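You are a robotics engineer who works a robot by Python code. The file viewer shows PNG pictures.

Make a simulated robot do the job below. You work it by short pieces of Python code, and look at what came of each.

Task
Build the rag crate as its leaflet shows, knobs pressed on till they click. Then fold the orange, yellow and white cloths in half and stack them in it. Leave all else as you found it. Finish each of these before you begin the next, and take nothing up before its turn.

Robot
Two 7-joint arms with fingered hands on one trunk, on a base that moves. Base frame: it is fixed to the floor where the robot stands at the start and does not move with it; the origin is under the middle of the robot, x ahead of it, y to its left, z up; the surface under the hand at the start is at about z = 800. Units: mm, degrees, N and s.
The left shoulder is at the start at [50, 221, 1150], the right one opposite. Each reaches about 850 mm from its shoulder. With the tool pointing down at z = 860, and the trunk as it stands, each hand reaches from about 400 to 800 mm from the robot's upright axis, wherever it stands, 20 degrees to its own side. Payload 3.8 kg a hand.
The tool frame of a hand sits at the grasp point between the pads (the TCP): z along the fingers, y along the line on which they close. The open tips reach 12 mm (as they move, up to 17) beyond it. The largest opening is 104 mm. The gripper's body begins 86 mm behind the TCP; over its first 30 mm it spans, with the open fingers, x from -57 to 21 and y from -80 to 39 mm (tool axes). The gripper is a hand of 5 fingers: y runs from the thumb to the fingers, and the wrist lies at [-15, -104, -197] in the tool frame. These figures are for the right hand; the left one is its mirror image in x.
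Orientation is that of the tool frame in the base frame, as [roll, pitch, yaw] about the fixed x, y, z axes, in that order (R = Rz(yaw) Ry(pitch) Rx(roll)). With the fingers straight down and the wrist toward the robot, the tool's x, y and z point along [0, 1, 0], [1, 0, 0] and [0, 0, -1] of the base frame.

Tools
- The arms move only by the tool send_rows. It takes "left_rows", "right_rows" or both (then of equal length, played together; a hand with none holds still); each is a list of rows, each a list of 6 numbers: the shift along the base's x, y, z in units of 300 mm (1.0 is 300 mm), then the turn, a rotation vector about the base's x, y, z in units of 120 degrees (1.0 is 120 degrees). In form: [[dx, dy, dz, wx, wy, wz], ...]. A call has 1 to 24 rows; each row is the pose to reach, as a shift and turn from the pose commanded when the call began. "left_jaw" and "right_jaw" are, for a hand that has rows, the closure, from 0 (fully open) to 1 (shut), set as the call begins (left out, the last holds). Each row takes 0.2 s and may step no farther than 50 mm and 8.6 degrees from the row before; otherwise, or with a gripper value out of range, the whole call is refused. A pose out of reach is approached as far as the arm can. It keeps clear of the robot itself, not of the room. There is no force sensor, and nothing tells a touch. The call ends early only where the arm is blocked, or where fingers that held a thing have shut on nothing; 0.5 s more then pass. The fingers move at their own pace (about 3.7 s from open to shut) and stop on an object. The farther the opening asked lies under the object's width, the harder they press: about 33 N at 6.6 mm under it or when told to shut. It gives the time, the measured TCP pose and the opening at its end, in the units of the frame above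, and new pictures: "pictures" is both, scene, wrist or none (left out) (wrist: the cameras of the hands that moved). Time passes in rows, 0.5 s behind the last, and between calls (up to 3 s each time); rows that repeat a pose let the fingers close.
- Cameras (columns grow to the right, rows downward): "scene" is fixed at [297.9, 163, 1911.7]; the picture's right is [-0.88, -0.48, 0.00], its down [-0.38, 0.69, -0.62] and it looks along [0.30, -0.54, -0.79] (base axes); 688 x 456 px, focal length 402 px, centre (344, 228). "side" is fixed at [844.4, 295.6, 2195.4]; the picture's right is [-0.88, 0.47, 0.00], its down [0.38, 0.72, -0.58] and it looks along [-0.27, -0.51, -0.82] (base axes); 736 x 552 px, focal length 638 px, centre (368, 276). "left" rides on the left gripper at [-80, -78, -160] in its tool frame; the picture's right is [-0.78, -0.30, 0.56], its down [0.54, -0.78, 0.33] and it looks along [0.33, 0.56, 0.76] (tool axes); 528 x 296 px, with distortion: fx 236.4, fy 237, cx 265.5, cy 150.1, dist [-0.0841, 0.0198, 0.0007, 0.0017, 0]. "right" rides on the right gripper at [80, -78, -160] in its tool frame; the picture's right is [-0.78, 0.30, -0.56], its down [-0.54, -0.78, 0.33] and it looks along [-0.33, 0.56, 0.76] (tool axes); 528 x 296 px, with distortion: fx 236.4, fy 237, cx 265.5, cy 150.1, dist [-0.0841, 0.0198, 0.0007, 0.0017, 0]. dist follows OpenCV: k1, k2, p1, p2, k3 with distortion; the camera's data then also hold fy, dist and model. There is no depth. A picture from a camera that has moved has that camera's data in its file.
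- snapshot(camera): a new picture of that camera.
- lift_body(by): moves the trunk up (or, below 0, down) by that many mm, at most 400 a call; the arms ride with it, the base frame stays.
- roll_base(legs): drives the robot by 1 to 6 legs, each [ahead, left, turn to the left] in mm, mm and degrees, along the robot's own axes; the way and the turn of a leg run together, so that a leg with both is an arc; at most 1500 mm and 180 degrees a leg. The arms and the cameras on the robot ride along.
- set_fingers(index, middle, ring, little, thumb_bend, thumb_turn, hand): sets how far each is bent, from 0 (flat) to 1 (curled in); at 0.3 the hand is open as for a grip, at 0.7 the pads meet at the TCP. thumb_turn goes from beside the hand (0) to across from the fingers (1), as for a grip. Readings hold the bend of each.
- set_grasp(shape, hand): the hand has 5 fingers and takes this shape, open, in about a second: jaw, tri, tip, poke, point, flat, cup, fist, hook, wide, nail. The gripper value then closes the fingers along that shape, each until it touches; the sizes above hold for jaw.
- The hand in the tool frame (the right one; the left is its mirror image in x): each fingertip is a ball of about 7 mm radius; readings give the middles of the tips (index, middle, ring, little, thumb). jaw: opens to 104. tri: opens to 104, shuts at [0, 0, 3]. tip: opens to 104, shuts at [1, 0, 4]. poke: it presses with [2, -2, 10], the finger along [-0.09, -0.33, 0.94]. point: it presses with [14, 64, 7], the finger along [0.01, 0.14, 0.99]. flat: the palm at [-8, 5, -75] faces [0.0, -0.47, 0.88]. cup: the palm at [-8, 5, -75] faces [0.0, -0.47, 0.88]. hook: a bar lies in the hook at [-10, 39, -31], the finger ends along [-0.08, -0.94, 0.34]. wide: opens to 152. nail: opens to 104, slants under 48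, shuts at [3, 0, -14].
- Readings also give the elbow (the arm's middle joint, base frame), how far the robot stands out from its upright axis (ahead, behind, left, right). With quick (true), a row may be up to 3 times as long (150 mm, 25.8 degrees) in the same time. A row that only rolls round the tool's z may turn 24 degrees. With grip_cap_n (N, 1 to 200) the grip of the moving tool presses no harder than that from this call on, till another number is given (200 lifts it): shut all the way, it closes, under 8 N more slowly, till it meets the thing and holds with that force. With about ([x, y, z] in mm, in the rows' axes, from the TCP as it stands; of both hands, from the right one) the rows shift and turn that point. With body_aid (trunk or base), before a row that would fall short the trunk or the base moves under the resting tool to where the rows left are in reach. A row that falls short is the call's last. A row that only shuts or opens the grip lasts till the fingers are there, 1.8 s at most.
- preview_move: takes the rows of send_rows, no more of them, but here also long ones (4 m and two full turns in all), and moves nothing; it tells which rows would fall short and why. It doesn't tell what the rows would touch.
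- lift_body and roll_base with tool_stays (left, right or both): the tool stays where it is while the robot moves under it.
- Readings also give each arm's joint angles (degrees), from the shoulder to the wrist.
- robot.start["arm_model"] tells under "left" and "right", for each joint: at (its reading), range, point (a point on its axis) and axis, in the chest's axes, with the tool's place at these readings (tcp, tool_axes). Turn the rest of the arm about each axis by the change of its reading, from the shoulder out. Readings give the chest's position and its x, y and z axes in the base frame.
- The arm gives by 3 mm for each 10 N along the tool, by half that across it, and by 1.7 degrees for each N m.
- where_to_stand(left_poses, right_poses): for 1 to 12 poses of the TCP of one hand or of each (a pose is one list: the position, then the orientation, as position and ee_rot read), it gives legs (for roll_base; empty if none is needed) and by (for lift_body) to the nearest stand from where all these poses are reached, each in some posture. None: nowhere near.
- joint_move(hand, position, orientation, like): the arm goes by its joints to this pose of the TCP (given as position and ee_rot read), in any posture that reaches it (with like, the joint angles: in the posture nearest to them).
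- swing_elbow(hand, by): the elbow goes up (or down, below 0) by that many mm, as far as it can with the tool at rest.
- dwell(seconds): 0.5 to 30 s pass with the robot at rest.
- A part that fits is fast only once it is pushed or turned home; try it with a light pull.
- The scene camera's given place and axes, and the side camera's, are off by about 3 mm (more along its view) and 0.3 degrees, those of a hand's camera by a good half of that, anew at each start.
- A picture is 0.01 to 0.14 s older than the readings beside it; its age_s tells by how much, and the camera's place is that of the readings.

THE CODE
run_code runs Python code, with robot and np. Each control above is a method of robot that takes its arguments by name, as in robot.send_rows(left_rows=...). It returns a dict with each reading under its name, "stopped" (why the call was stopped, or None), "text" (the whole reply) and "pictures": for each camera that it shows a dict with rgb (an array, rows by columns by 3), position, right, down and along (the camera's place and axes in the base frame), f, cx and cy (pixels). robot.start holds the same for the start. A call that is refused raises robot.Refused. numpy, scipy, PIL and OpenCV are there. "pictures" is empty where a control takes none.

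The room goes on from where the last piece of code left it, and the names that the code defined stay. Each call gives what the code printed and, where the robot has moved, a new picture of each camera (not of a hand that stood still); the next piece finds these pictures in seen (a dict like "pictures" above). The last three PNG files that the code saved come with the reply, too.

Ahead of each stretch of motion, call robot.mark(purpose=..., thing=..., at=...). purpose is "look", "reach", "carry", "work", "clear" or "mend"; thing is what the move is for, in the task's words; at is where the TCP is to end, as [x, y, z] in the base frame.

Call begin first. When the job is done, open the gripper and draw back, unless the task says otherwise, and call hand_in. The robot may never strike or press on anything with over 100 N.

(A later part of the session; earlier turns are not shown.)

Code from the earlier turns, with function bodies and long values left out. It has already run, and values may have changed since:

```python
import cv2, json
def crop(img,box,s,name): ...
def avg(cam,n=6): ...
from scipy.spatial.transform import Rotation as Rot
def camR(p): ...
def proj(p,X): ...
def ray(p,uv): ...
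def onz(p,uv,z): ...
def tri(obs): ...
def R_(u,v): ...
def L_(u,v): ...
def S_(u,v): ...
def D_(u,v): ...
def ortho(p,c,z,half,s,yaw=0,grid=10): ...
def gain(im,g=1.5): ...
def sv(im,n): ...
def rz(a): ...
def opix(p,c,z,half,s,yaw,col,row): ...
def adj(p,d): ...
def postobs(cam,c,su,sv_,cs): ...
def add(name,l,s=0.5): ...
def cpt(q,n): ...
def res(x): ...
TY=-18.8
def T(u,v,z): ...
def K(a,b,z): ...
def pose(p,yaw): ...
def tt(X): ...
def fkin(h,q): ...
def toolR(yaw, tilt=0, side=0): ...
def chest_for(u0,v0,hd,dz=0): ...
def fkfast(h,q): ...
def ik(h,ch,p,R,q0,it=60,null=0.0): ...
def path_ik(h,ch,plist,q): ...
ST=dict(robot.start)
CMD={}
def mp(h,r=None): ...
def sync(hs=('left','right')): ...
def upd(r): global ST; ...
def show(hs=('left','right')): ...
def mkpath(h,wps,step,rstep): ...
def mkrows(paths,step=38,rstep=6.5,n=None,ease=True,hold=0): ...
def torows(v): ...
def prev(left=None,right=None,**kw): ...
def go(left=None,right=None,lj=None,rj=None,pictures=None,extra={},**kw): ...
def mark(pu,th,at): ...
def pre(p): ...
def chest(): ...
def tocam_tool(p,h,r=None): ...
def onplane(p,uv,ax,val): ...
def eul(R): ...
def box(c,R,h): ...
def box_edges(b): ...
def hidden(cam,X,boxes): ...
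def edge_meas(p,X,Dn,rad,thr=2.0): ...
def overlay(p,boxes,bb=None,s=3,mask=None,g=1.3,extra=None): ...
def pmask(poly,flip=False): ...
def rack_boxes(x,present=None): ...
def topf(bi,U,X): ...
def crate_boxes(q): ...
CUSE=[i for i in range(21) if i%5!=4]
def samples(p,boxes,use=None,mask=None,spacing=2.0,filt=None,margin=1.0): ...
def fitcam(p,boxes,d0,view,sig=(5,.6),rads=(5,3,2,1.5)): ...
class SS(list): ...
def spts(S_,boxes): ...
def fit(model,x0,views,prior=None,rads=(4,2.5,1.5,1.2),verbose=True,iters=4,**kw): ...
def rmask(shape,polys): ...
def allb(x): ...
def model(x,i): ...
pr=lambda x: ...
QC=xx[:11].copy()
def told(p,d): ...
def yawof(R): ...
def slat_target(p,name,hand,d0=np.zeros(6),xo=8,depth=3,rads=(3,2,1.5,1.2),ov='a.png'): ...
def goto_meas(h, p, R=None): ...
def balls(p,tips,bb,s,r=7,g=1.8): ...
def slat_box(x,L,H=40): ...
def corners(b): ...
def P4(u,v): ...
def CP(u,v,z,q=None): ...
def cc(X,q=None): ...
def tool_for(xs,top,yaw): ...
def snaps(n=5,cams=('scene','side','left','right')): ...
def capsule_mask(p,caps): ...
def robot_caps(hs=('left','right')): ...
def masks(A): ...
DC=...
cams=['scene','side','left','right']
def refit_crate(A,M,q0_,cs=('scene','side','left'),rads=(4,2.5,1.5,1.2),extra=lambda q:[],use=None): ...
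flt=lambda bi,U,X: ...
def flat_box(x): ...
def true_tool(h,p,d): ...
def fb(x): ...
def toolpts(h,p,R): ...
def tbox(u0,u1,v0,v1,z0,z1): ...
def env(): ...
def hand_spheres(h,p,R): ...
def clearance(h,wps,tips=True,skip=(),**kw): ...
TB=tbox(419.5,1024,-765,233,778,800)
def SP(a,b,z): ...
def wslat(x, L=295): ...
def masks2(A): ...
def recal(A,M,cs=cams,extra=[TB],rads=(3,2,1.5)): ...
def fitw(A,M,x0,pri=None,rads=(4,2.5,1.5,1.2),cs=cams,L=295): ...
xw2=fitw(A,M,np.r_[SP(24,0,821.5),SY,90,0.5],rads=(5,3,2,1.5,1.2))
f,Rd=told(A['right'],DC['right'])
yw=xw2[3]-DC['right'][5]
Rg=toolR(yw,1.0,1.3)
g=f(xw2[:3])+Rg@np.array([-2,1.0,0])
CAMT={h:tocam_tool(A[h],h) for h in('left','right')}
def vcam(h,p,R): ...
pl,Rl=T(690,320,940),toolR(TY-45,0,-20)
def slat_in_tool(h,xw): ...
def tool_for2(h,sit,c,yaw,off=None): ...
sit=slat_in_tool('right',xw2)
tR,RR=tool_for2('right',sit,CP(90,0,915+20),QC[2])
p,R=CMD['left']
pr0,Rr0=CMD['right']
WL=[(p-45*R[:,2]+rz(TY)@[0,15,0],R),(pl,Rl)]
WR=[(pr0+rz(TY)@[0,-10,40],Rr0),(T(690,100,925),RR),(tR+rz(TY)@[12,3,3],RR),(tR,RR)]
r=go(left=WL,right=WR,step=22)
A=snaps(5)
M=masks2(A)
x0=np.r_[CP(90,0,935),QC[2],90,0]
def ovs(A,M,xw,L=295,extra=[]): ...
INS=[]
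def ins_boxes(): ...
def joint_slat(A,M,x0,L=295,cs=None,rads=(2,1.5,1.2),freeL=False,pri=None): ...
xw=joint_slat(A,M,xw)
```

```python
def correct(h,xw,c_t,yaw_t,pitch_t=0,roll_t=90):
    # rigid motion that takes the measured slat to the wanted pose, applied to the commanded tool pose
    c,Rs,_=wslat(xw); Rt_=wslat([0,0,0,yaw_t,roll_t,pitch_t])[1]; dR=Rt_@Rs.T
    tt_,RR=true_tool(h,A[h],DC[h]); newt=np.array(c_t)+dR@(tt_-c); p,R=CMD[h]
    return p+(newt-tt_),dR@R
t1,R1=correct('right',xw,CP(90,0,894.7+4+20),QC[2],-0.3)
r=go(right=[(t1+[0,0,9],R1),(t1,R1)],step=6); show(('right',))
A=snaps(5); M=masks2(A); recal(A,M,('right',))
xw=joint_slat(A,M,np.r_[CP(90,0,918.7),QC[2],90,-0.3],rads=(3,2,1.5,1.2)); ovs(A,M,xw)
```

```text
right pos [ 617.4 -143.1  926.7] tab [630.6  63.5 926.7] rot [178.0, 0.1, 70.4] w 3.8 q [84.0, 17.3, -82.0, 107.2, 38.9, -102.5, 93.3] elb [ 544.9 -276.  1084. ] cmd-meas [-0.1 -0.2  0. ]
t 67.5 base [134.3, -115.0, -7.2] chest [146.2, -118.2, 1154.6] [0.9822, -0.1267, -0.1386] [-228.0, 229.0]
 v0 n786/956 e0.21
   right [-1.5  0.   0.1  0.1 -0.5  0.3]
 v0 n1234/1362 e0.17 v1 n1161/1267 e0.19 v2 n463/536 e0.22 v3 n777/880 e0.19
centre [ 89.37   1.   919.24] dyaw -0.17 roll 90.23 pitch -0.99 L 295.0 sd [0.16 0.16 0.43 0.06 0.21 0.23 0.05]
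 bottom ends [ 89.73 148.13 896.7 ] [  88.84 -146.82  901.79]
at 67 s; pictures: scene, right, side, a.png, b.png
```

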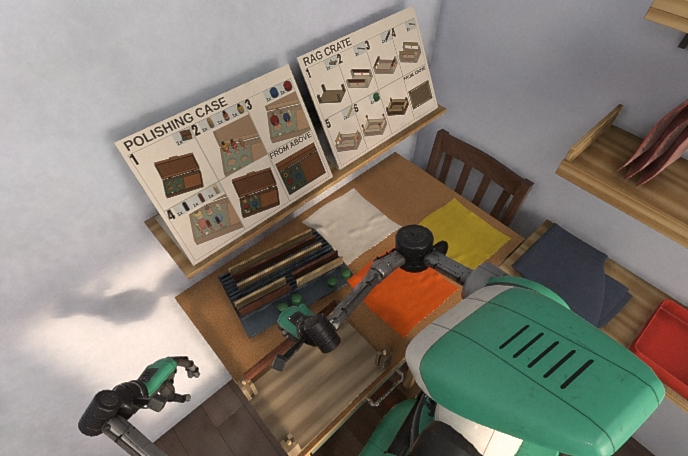

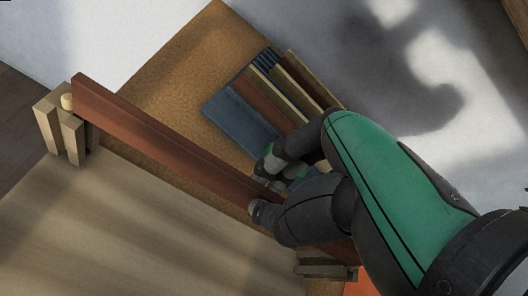

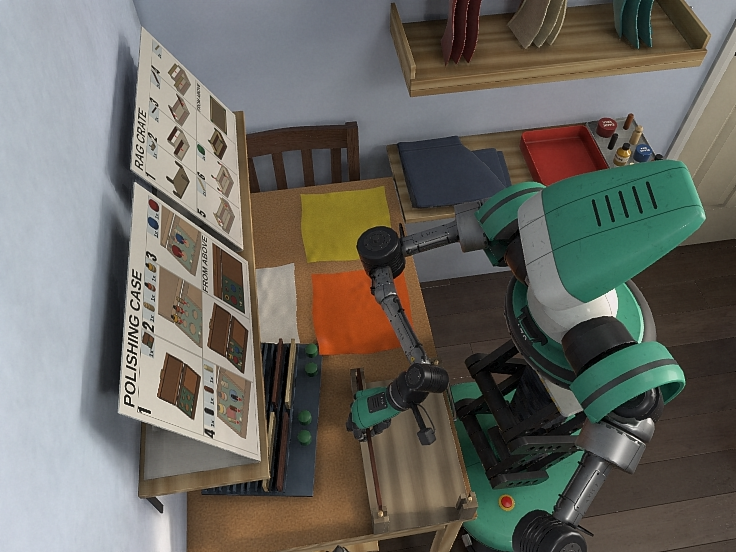

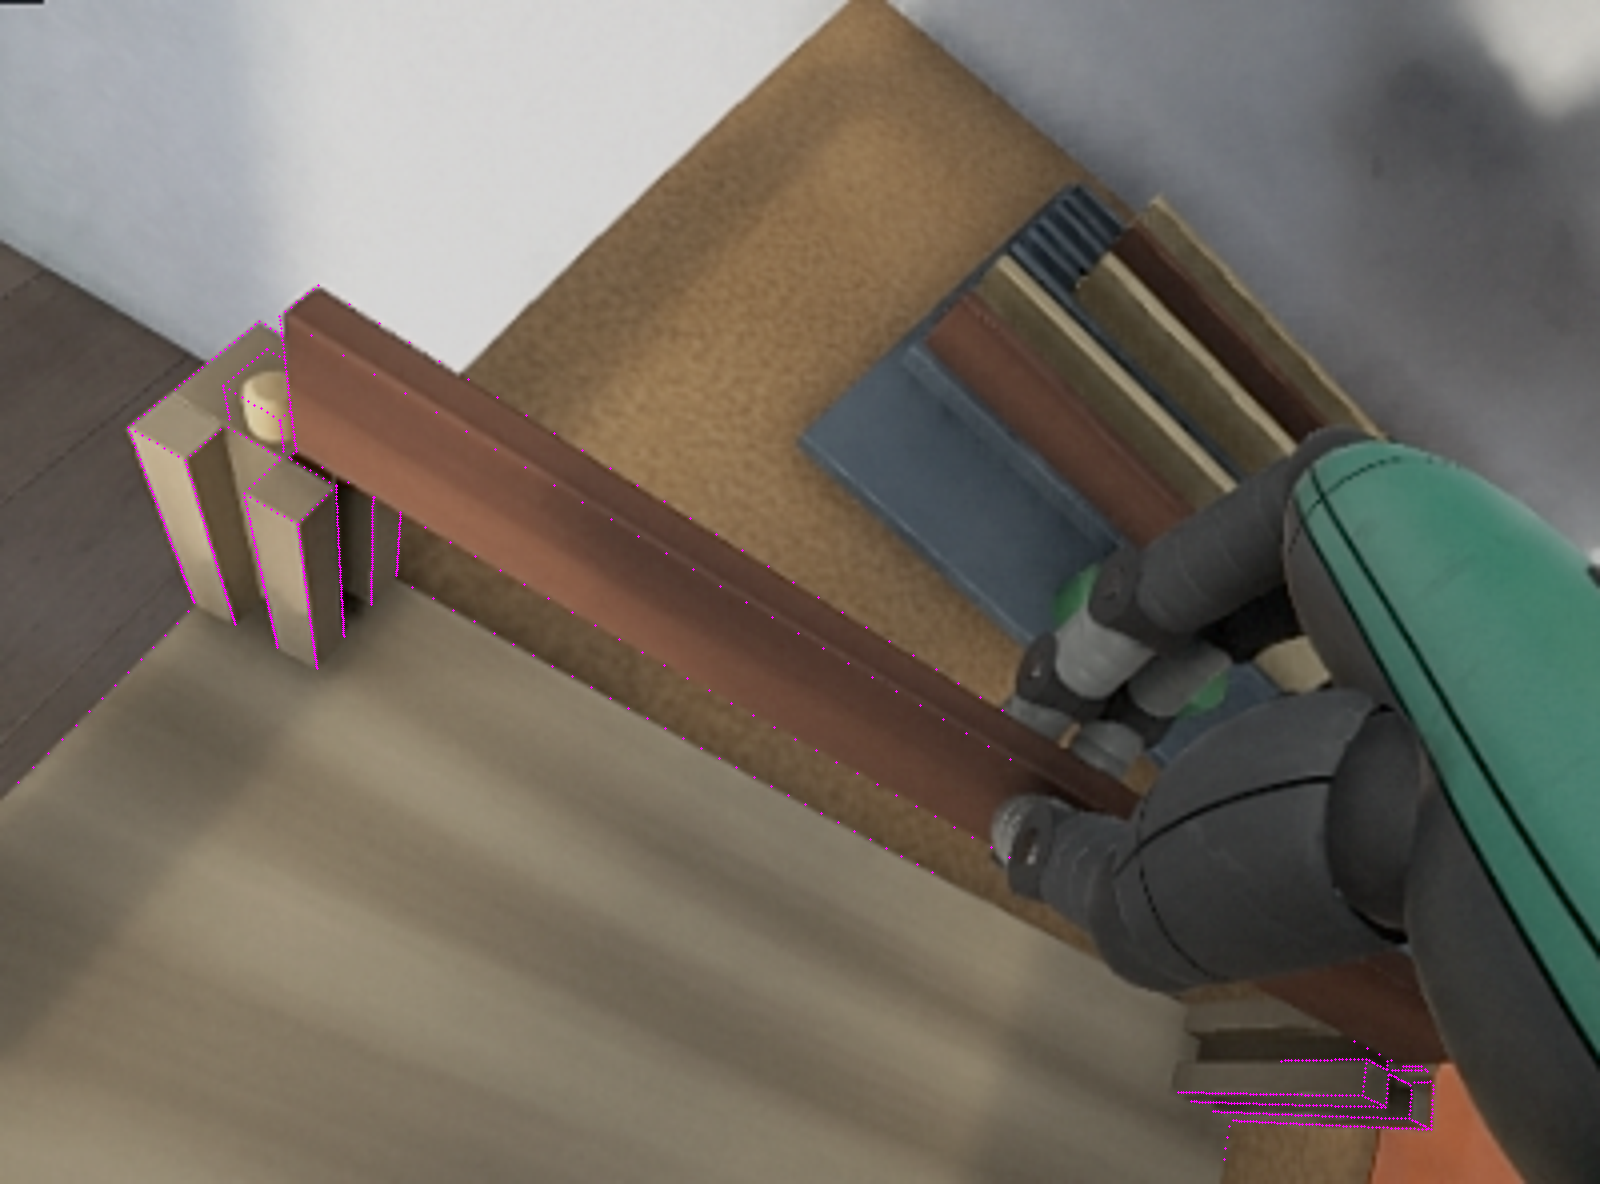

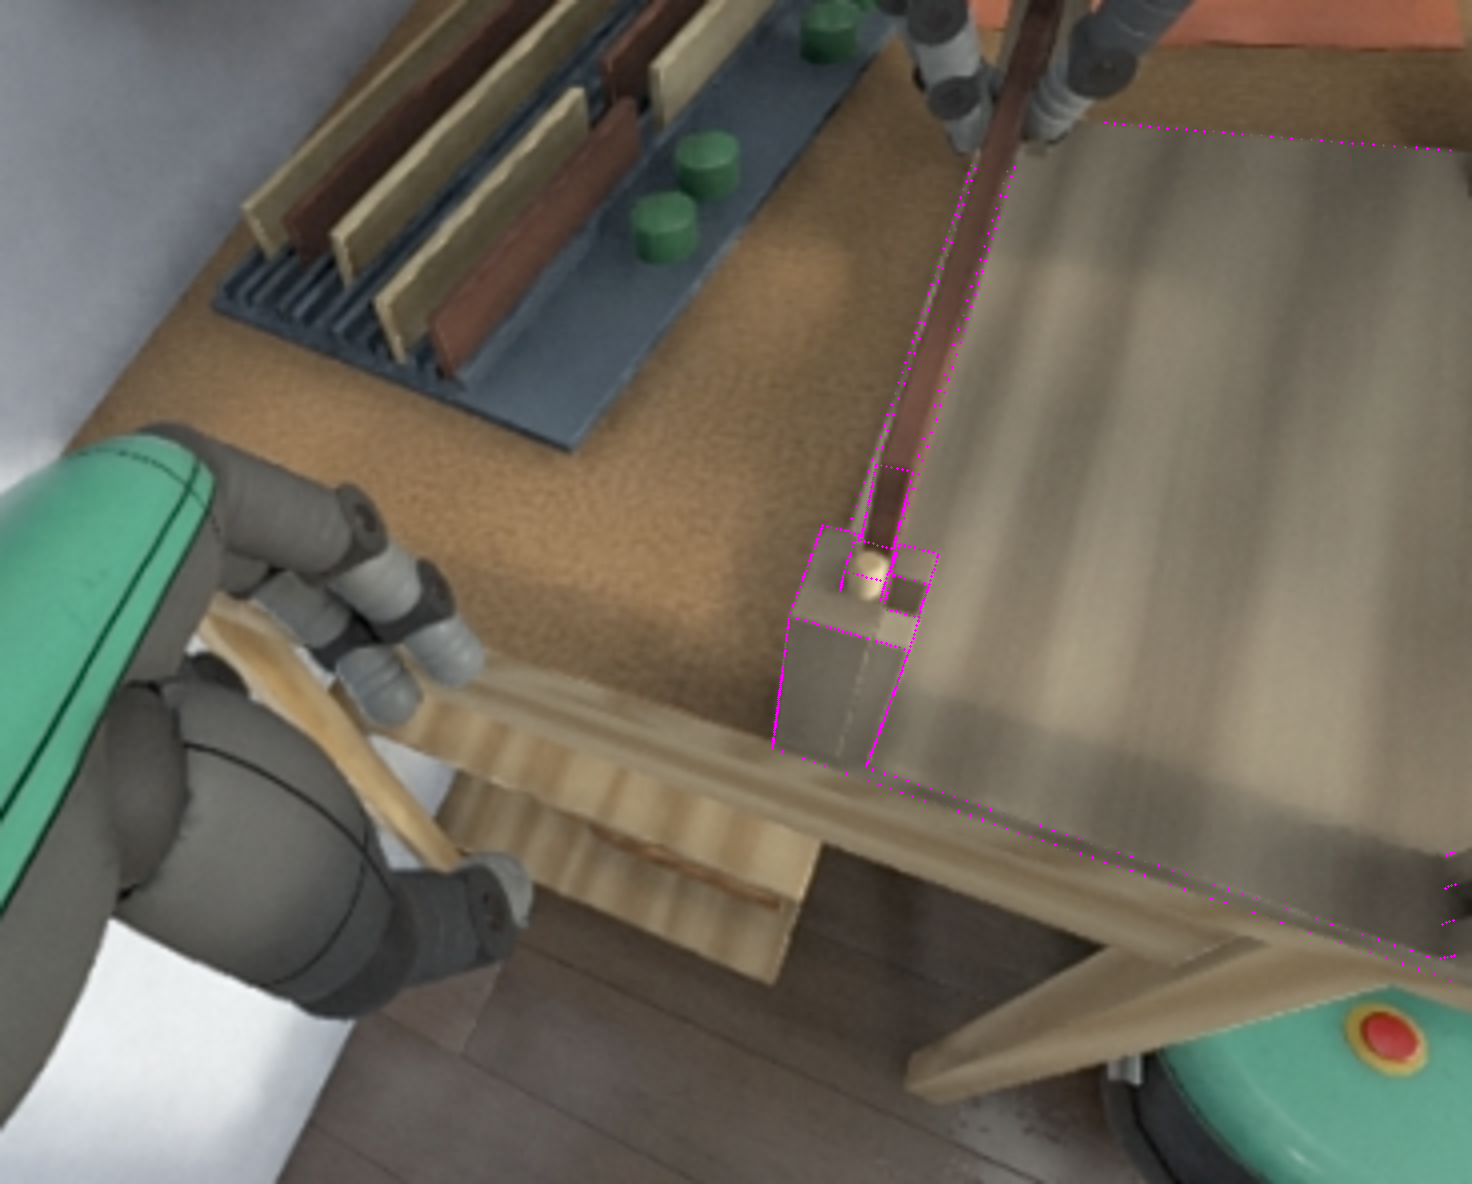

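```python
t1,R1=correct('right',xw,CP(90,0.3,917.5),QC[2],-0.7)
sit=slat_in_tool('right',xw)
r=go(right=[(t1,R1),(t1-[0,0,16],R1)],step=3.5,ease=False); show(('right',))
def predict(h,sit):
    tt_,RR=true_tool(h,A[h],DC[h]); c=tt_+RR@sit[0]; Rs=RR@sit[1]
    yw=np.degrees(np.arctan2(-Rs[0,1],Rs[1,1])); Rr=rz(-yw)@Rs; pit=np.degrees(np.arcsin(Rr[2,1])); Rr=Rot.from_euler('x',-pit,degrees=True).as_matrix()@Rr
    return np.r_[c,yw,np.degrees(np.arctan2(Rr[0,2],Rr[0,0])),pit]
A=snaps(3); M=masks2(A); recal(A,M,('right',)); xp=predict('right',sit); print('pred',cc(xp[:3]),xp[3:])
xw=joint_slat(A,M,xp,rads=(4,2,1.5,1.2)); ovs(A,M,xw)
```

```text
right pos [ 617.7 -143.8  908.5] tab [631.1  62.9 908.5] rot [177.7, -0.6, 70.4] w 3.8 q [82.1, 18.0, -83.3, 107.4, 36.6, -100.5, 94.3] elb [ 542.2 -280.2 1073.9] cmd-meas [-0.1 -0.4  0.5]
t 69.1 base [134.3, -115.0, -7.2] chest [146.2, -118.2, 1154.6] [0.9822, -0.1267, -0.1386] [-228.0, 229.0]
 v0 n761/941 e0.21
   right [-1.1  0.6 -0.3  0.  -0.5  0.3]
pred [ 90.2   1.1 900.7] [-19.3  90.1  -0.3]
 v0 n1190/1354 e0.16 v1 n1180/1288 e0.19 v2 n481/532 e0.19 v3 n722/815 e0.19
centre [ 90.16   0.49 901.63] dyaw -0.02 roll 90.02 pitch -0.14 L 295.0 sd [0.16 0.16 0.51 0.06 0.23 0.24 0.05]
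 bottom ends [ 90.2  147.94 881.27] [  90.1  -147.06  881.98]
at 69 s; pictures: scene, right, side, a.png, b.png
```

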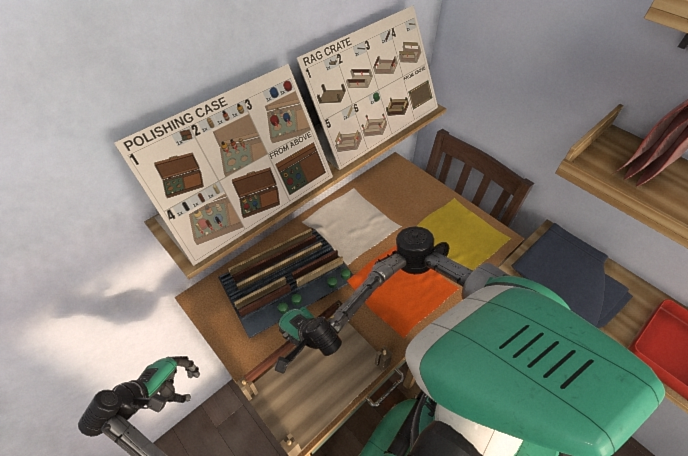

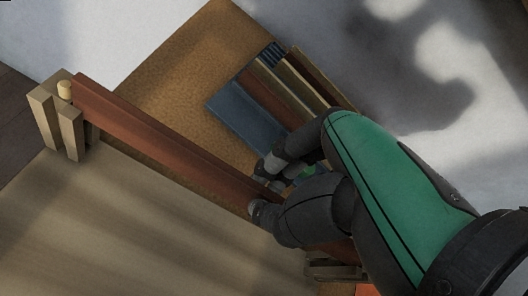

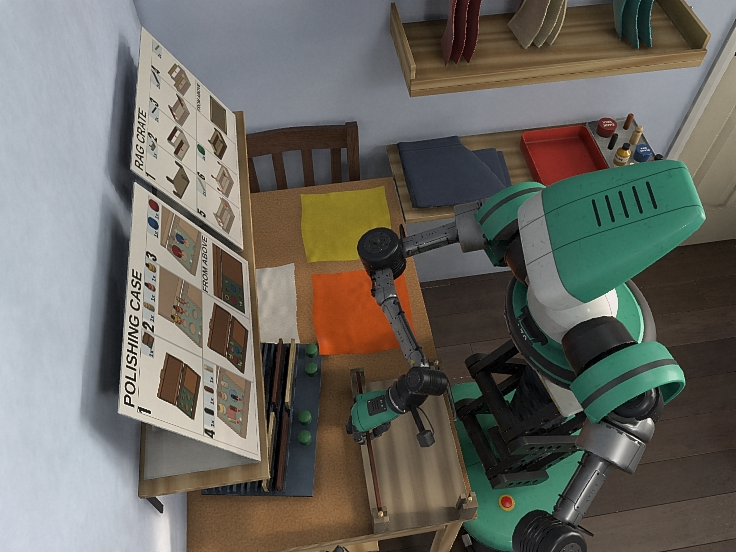

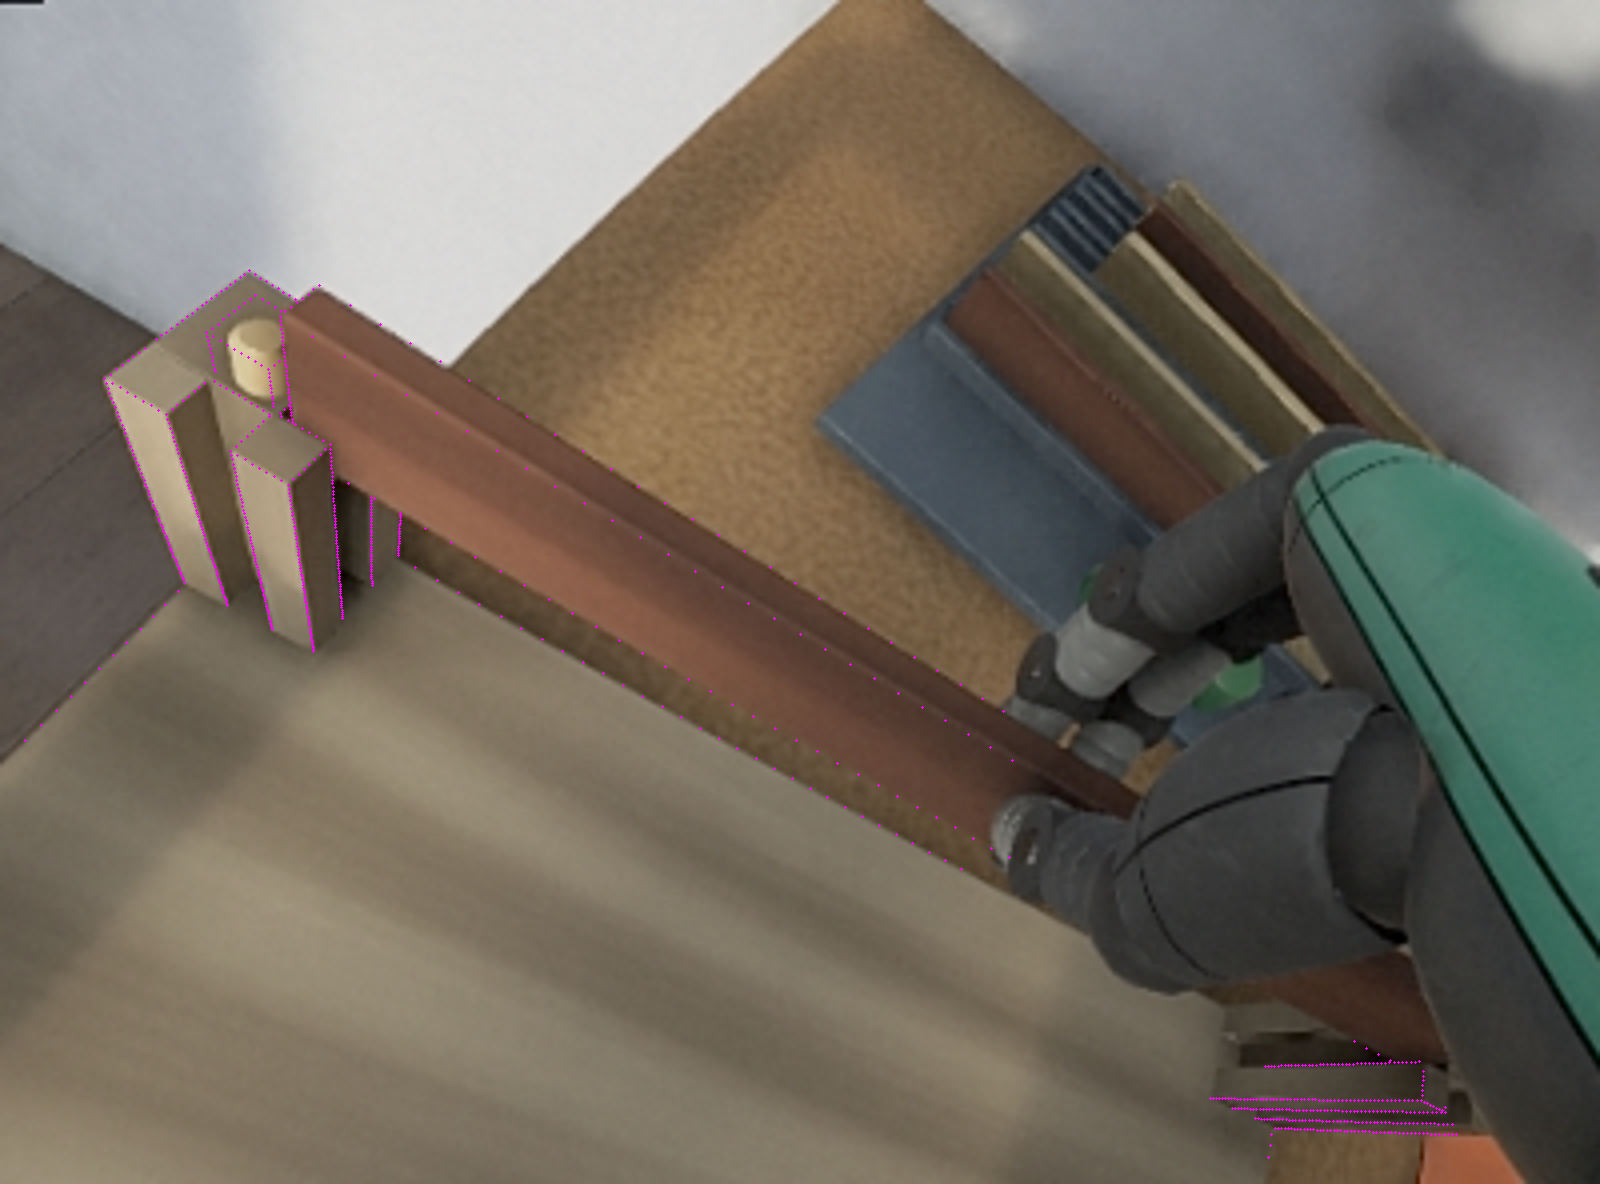

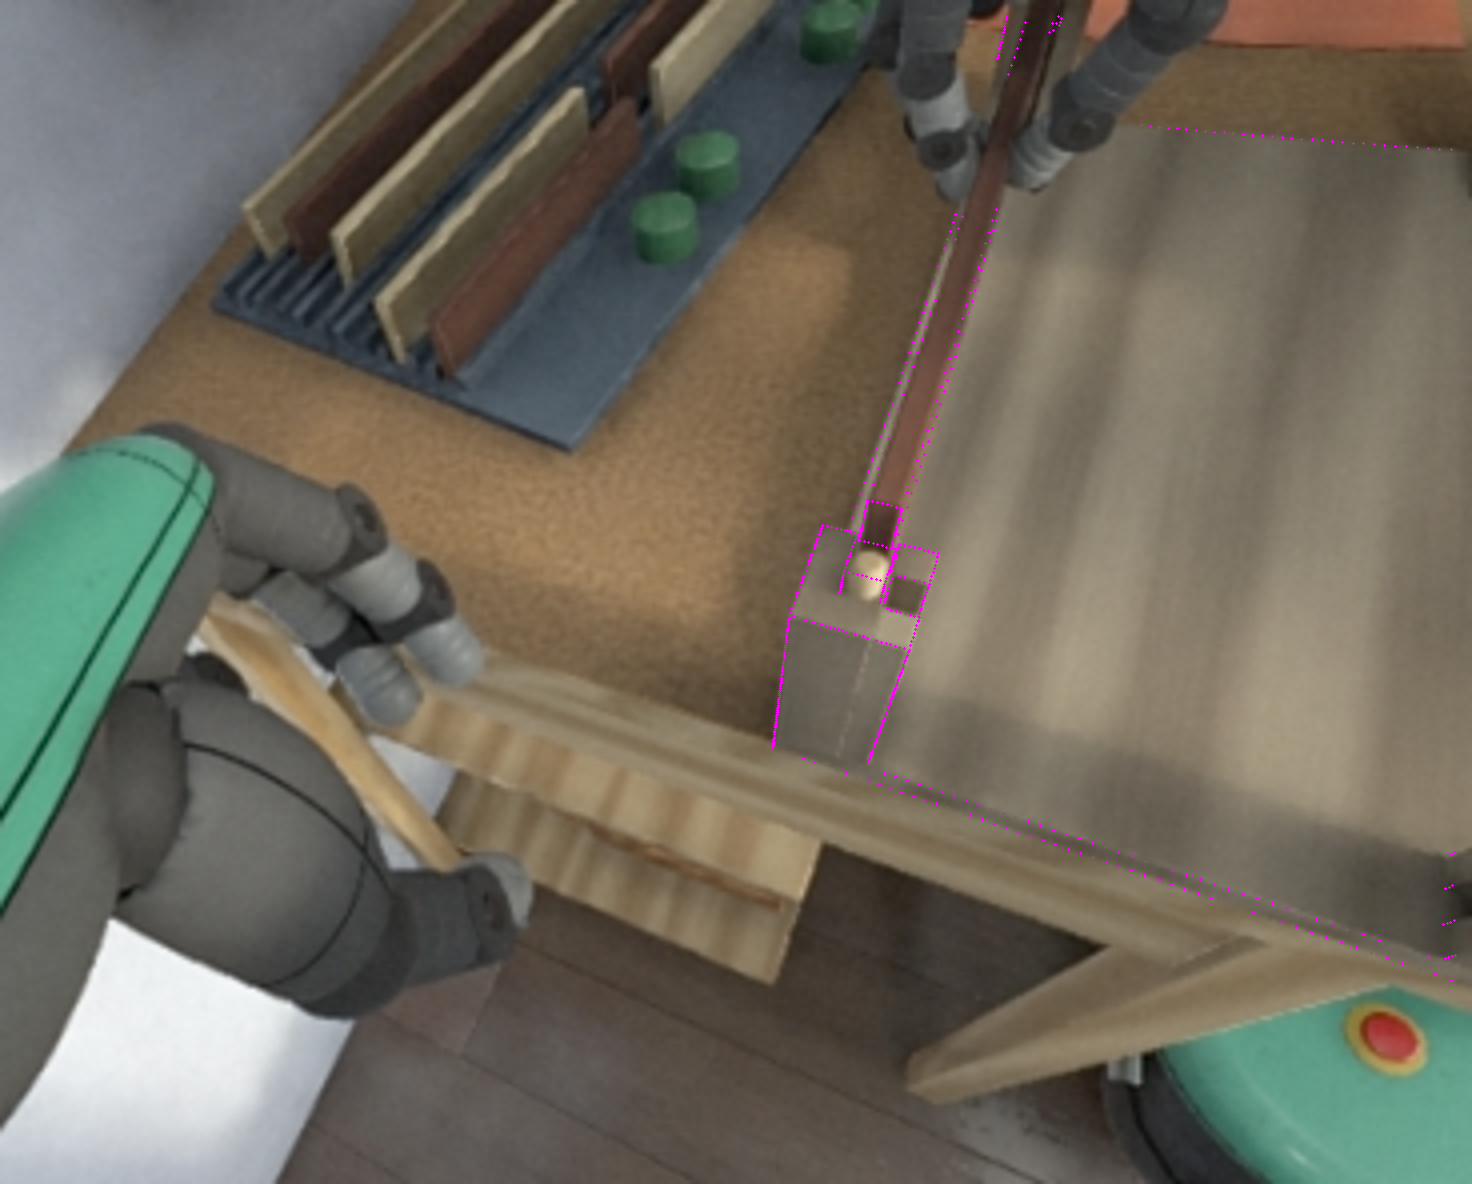

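```python
p,R=CMD['right']; mark('work','first dark long slat',p-[0,0,70])
r=go(right=[(p-[0,0,70.3],R)],step=11); show(('right',))
A=snaps(4); M=masks2(A); recal(A,M,('right',)); xp=predict('right',sit); print('pred',cc(xp[:3]),xp[3:])
xw=joint_slat(A,M,xp,rads=(3,2,1.5,1.2))
def profile(p,h,pc,xs=6,half=45,s=10,zc=-25):
    # picture of the plane tool x = xs of hand h, seen by camera p; y to the left, z down
    t,R=true_tool(h,pc,DC[h]); y=half-(np.arange(2*half*s)+.5)/s; z=zc-half+(np.arange(2*half*s)+.5)/s; Z,Y=np.meshgrid(z,y,indexing='ij')
    X=t+np.c_[np.full(Z.size,xs),Y.ravel(),Z.ravel()]@R.T; uv=(proj(p,X)-0.5).astype(np.float32)
    im=cv2.remap(gain(p['rgb'],1.7),uv[:,0].reshape(Z.shape),uv[:,1].reshape(Z.shape),cv2.INTER_CUBIC); o=im.copy()
    for g in range(-40,41,10): cv2.line(o,(int((half-g)*s),0),(int((half-g)*s),2000),(255,255,0) if g==0 else (0,255,255),1)
    for g in range(-70,21,10): cv2.line(o,(0,int((g-zc+half)*s)),(2000,int((g-zc+half)*s)),(255,255,0) if g==0 else (0,255,255),1)
    return cv2.addWeighted(im,.7,o,.3,0)
im1=profile(adj(A['left'],DC['left']),'right',A['right'],8,s=8)
if abs(xw[2]-832)<2.5:
    mark('clear','first dark long slat',CMD['right'][0]+[0,0,60])
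    r=go(right=[CMD['right']],rj=1-14/104,n=1,hold=1); show(('right',)); print(ST['right_fingertips'])
    A=snaps(6,('left','right')); sv(np.hstack([im1,profile(adj(A['left'],DC['left']),'right',A['right'],8,s=8)]),'a.png')
```

```text
right pos [ 617.7 -144.3  838.7] tab [631.2  62.5 838.7] rot [177.7, -0.5, 70.4] w 3.8 q [76.7, 17.9, -89.2, 103.9, 30.0, -94.2, 97.1] elb [ 533.2 -281.1 1047.2] cmd-meas [-0.1  0.1  0. ]
t 71.0 base [134.3, -115.0, -7.2] chest [145.7, -118.3, 1155.2] [0.9823, -0.1268, -0.1376] [-228.0, 229.0]
 v0 n764/906 e0.17
   right [-0.7  0.9  0.2  0.  -0.4  0.3]
pred [ 90.5   1.  831.3] [-19.3  90.1  -0.5]
 v0 n1245/1438 e0.18 v1 n1375/1552 e0.21 v2 n364/421 e0.20 v3 n462/516 e0.18
centre [ 89.8    2.34 834.7 ] dyaw 0.32 roll 91.67 pitch -0.07 L 295.0 sd [0.63 1.78 0.62 0.1  0.4  0.36 0.05]
 bottom ends [ 88.39 149.81 814.54] [  90.05 -145.19  814.89]
at 71 s; pictures: scene, right, side
```

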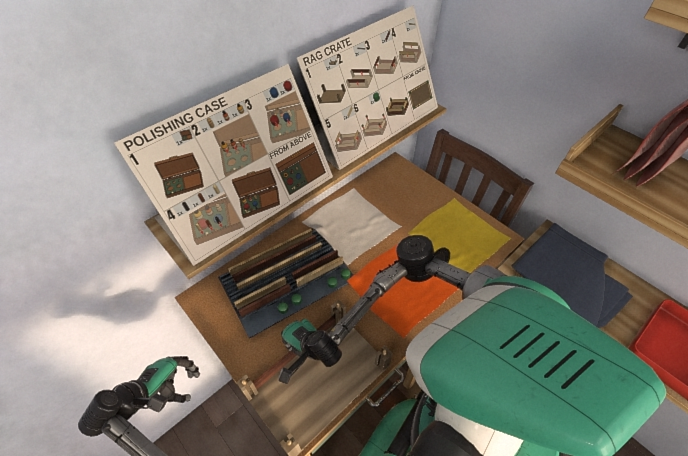

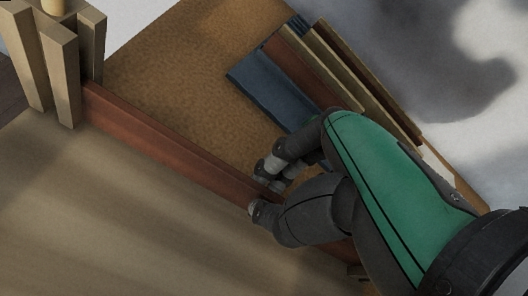

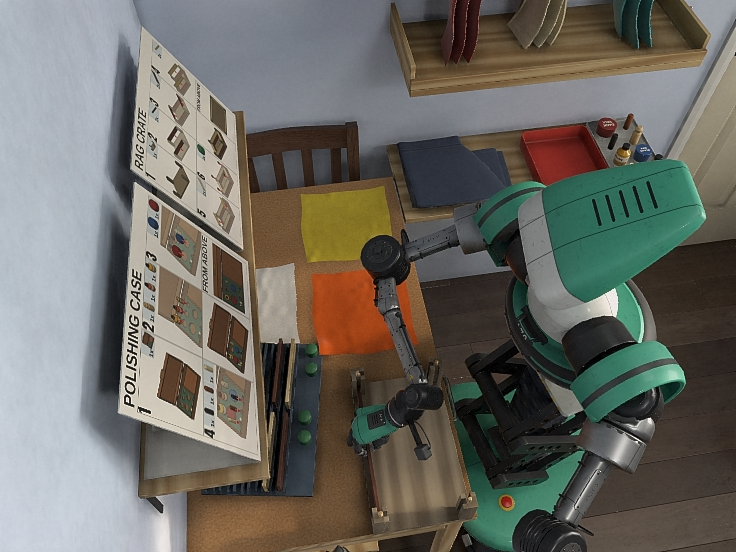

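```python
p,R=CMD['right']; mark('clear','first dark long slat',p+[0,0,60])
r=go(right=[(p-[0,0,1.8],R)],rj=1-13.5/104,n=1,hold=1); show(('right',)); print(ST['right_fingertips'])
A=snaps(6); M=masks2(A); recal(A,M,('right',))
xw=joint_slat(A,M,np.r_[CP(90,0,832),QC[2],90,0],rads=(2,1.5,1.2),pri=lambda x:[cc(x[:3])[1]/1.0])
sv(np.hstack([im1,profile(adj(A['left'],DC['left']),'right',A['right'],8,s=8)]),'c.png'); ovs(A,M,xw)
```

```text
right pos [ 617.9 -144.1  836.5] tab [631.4  62.7 836.5] rot [177.7, -0.5, 70.4] w 11.2 q [76.5, 17.9, -89.3, 103.7, 29.7, -94.0, 97.1] elb [ 533.2 -281.2 1045. ] cmd-meas [-0.3 -0.1  0.4]
t 71.9 base [134.3, -115.0, -7.1] chest [145.9, -118.2, 1155.1] [0.9823, -0.1267, -0.1378] [-228.0, 229.0]
[[7.6, 12.6, 4.0], [-9.5, 12.8, 3.9], [-24.6, -3.8, -66.1], [-37.5, -5.6, -69.0], [-0.6, -13.8, 2.9]]
 v0 n764/901 e0.16
   right [-0.6  1.1  0.3  0.  -0.4  0.3]
 v0 n1286/1470 e0.18 v1 n1360/1531 e0.21 v2 n358/413 e0.20 v3 n440/492 e0.17
centre [ 89.81  -0.14 830.67] dyaw 0.30 roll 91.35 pitch 1.50 L 295.0 sd [0.41 0.88 0.72 0.12 0.81 0.41 0.05]
 bottom ends [ 88.56 147.83 814.53] [  90.11 -147.06  806.83]
at 72 s; pictures: scene, right, side, c.png, a.png, b.png
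```

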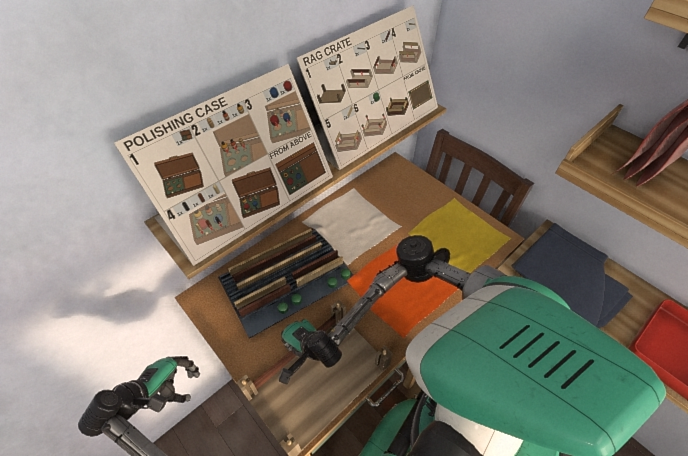

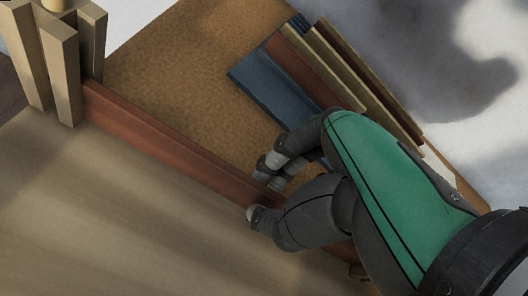

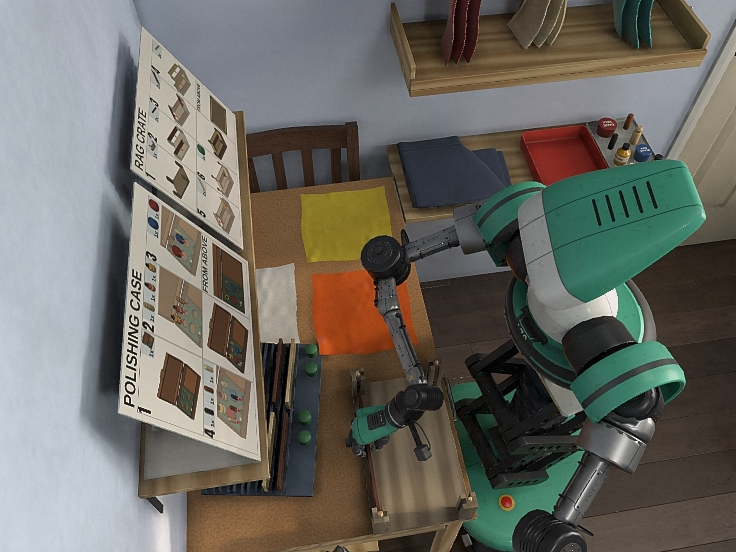

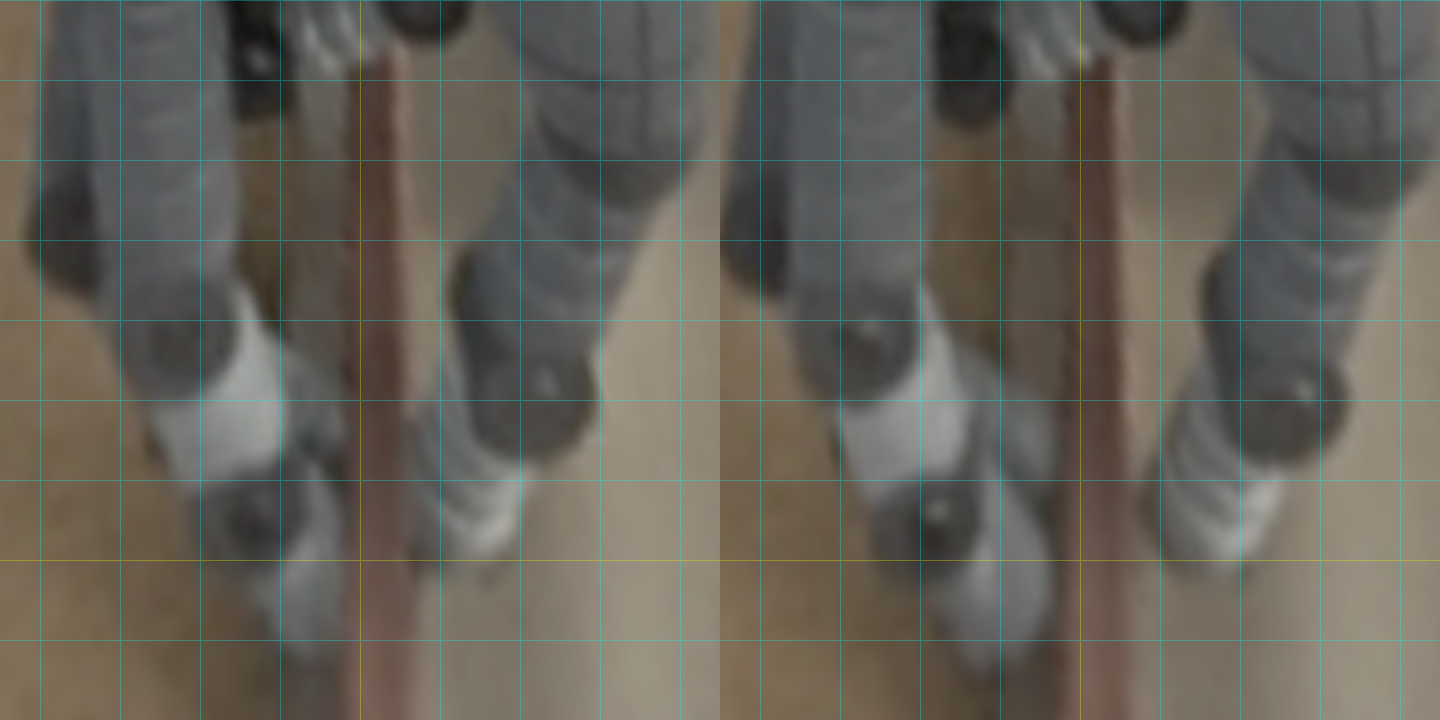

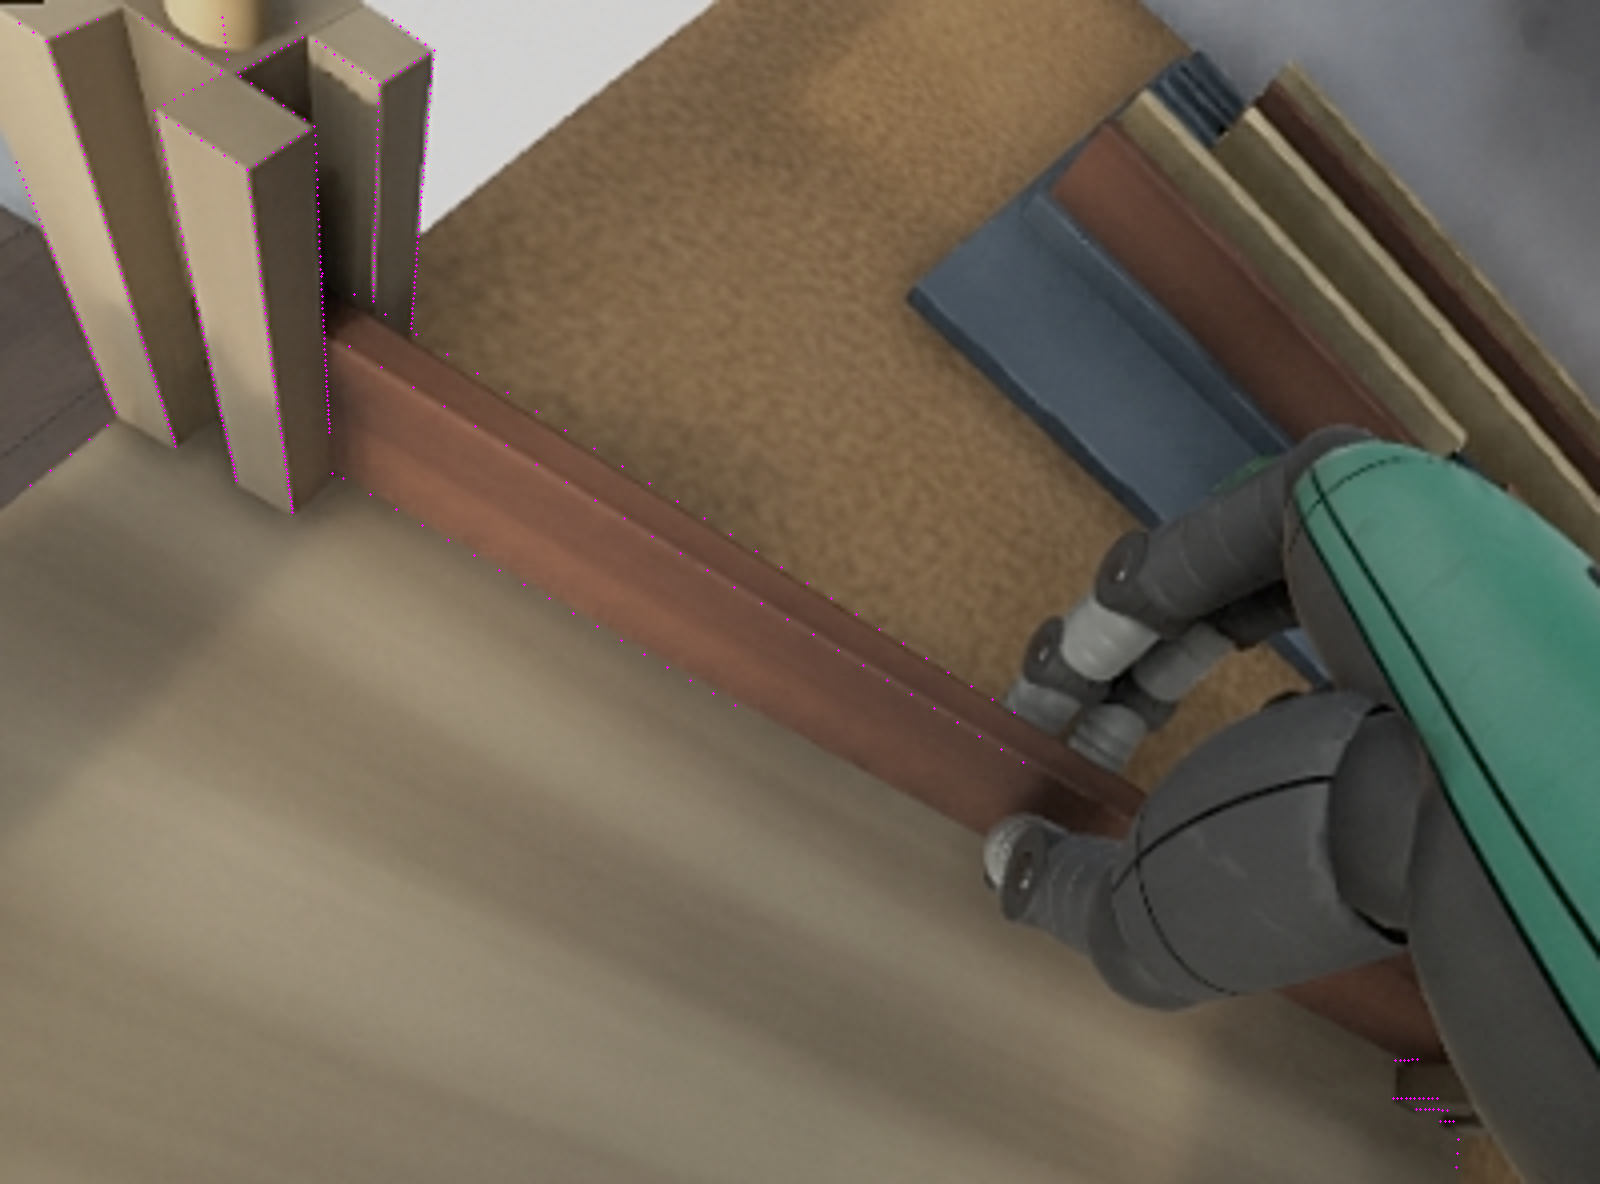

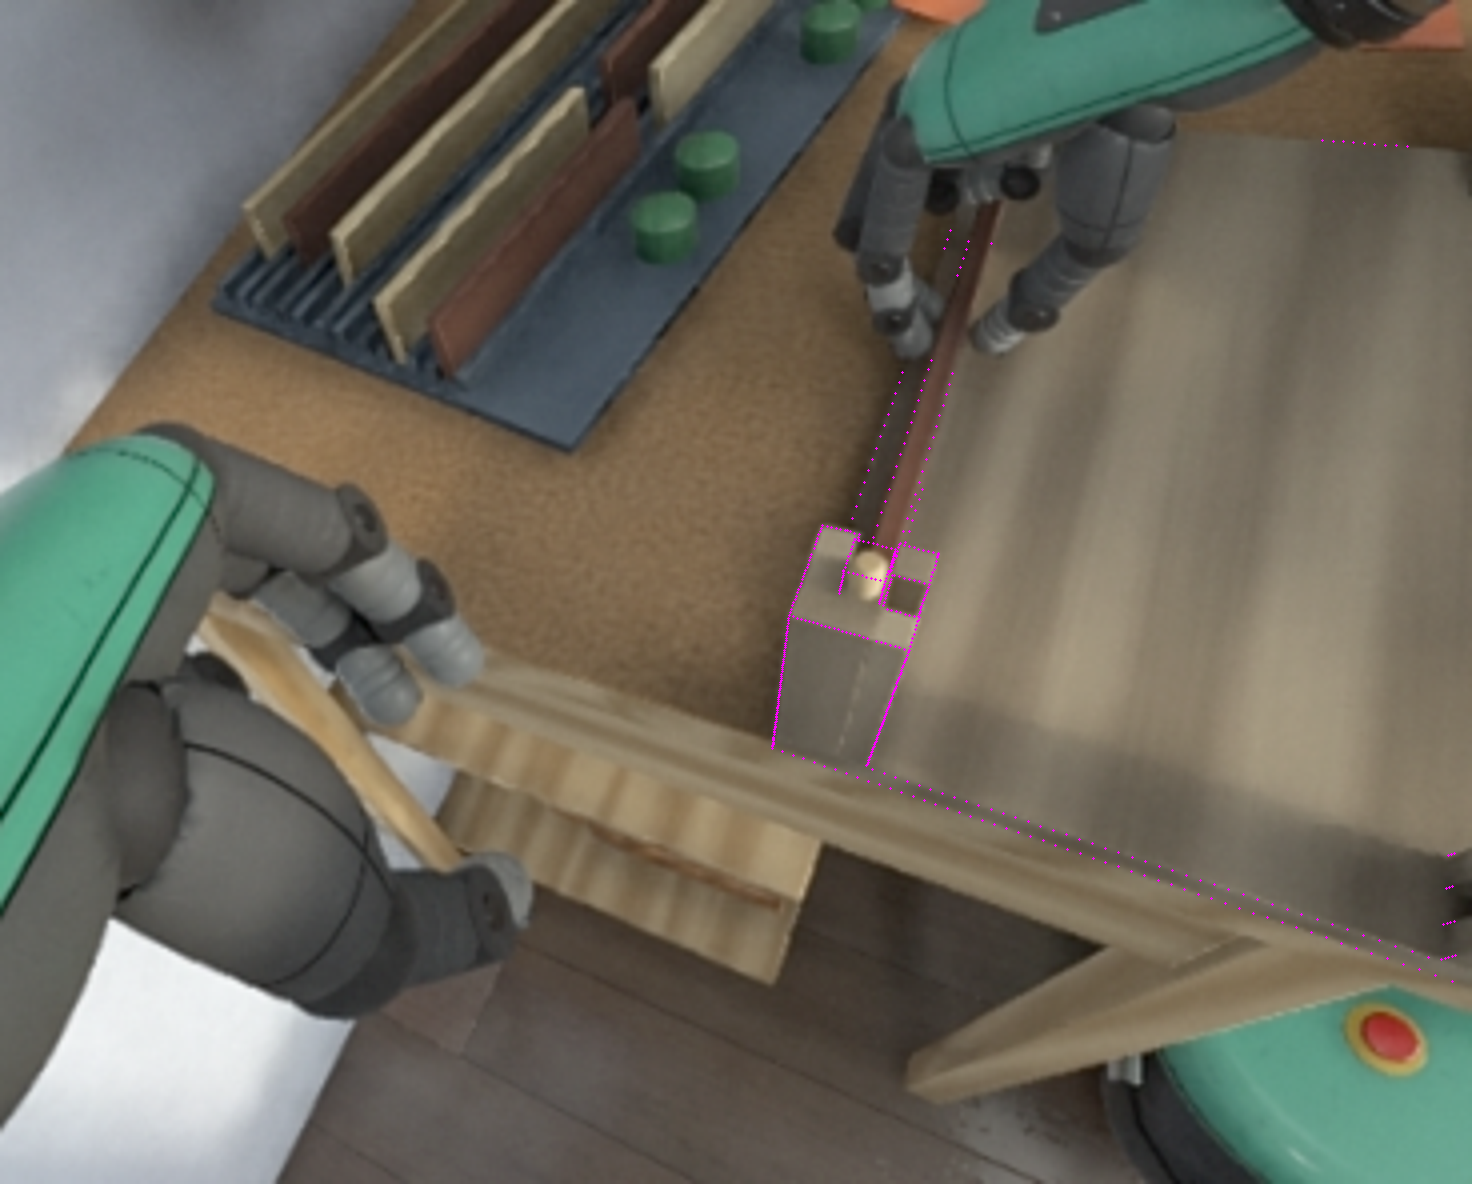

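```python
INS.append((90,0,832,0,295))
ch=chest()
for dz,back in [(0,0),(120,0),(200,0),(0,110),(100,70),(100,110)]:
    c2=(ch[0]+[0,0,dz]-rz(-7.2)@[back,0,0],ch[1]); q=[88,25,-80,100,45,-95,85]; s=''
    for u,z in [(60,945),(0,945),(-50,945),(-90,942),(-90,890),(-90,838)]:
        q,e,m,P=ik('right',c2,CP(u,0,z),toolR(QC[2],2),q,null=6,it=30); s+=' | e%.0f m%.0f'%(e,m)
        if (u,z) in[(-90,942),(-90,838)]: s+=str(q.round())+str(tt(P[3]).round())
    print(dz,back,s)
p,R=CMD['right']; Rk=toolR(-29.3,1.0); h2=K(911,82,868)-[0,2,0]
W=[(p+[0,0,32],R),(T(700,25,890),toolR(-22,2)),(T(830,-50,880),toolR(-27,3)),(h2,Rk)]
clearance('right',W); prev(right=W)
```

```text
0 0  | e0 m14 | e0 m15 | e0 m18 | e0 m18[ 121.    0. -103.  126.   75.  -95.  137.][ 519. -194. 1259.] | e0 m19 | e0 m18[ 109.   -5. -116.  122.   60.  -92.  144.][ 528. -164. 1191.]
120 0  | e0 m20 | e0 m15 | e0 m12 | e0 m12[  92.    0. -112.  121.   47. -103.  136.][ 538. -191. 1231.] | e0 m16 | e0 m18[  79.   -1. -121.  109.   33.  -97.  136.][ 519. -190. 1163.]
200 0  | e0 m27 | e0 m20 | e0 m14 | e0 m10[  68.    6. -110.  112.   22. -105.  124.][ 504. -225. 1197.] | e0 m16 | e0 m21[  57.    4. -114.   95.   11.  -94.  123.][ 467. -227. 1149.]
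0 110  | e0 m24 | e0 m20 | e0 m18 | e0 m19[107.   9. -99. 113.  60. -96. 115.][ 438. -256. 1194.] | e0 m24 | e0 m27[ 101.    5. -112.  109.   51.  -88.  123.][ 438. -237. 1153.]
100 70  | e0 m26 | e0 m20 | e0 m17 | e0 m15[  91.    7. -105.  114.   44. -100.  122.][ 476. -239. 1206.] | e0 m20 | e0 m24[  82.    4. -115.  104.   33.  -91.  125.][ 461. -227. 1155.]
100 110  | e0 m31 | e0 m24 | e0 m20 | e0 m17[  87.    9. -101.  109.   40.  -98.  113.][ 436. -258. 1190.] | e0 m22 | e0 m27[  79.    6. -110.   99.   31.  -88.  117.][ 420. -247. 1144.]
right 11 rows; joint margin 19; near: {('tip', 'rack'): (8, 10), ('wrist', 'shelf'): (2, 10)}
11 rows: every row is in reach
right fingertips at the last pose, as now bent (base frame): [[852.0, -371.0, 865.0], [844.0, -386.0, 865.0], [820.0, -391.0, 934.0], [812.0, -401.0, 938.0], [824.0, -366.0, 865.0]]
at 72 s; pictures: scene, side
```

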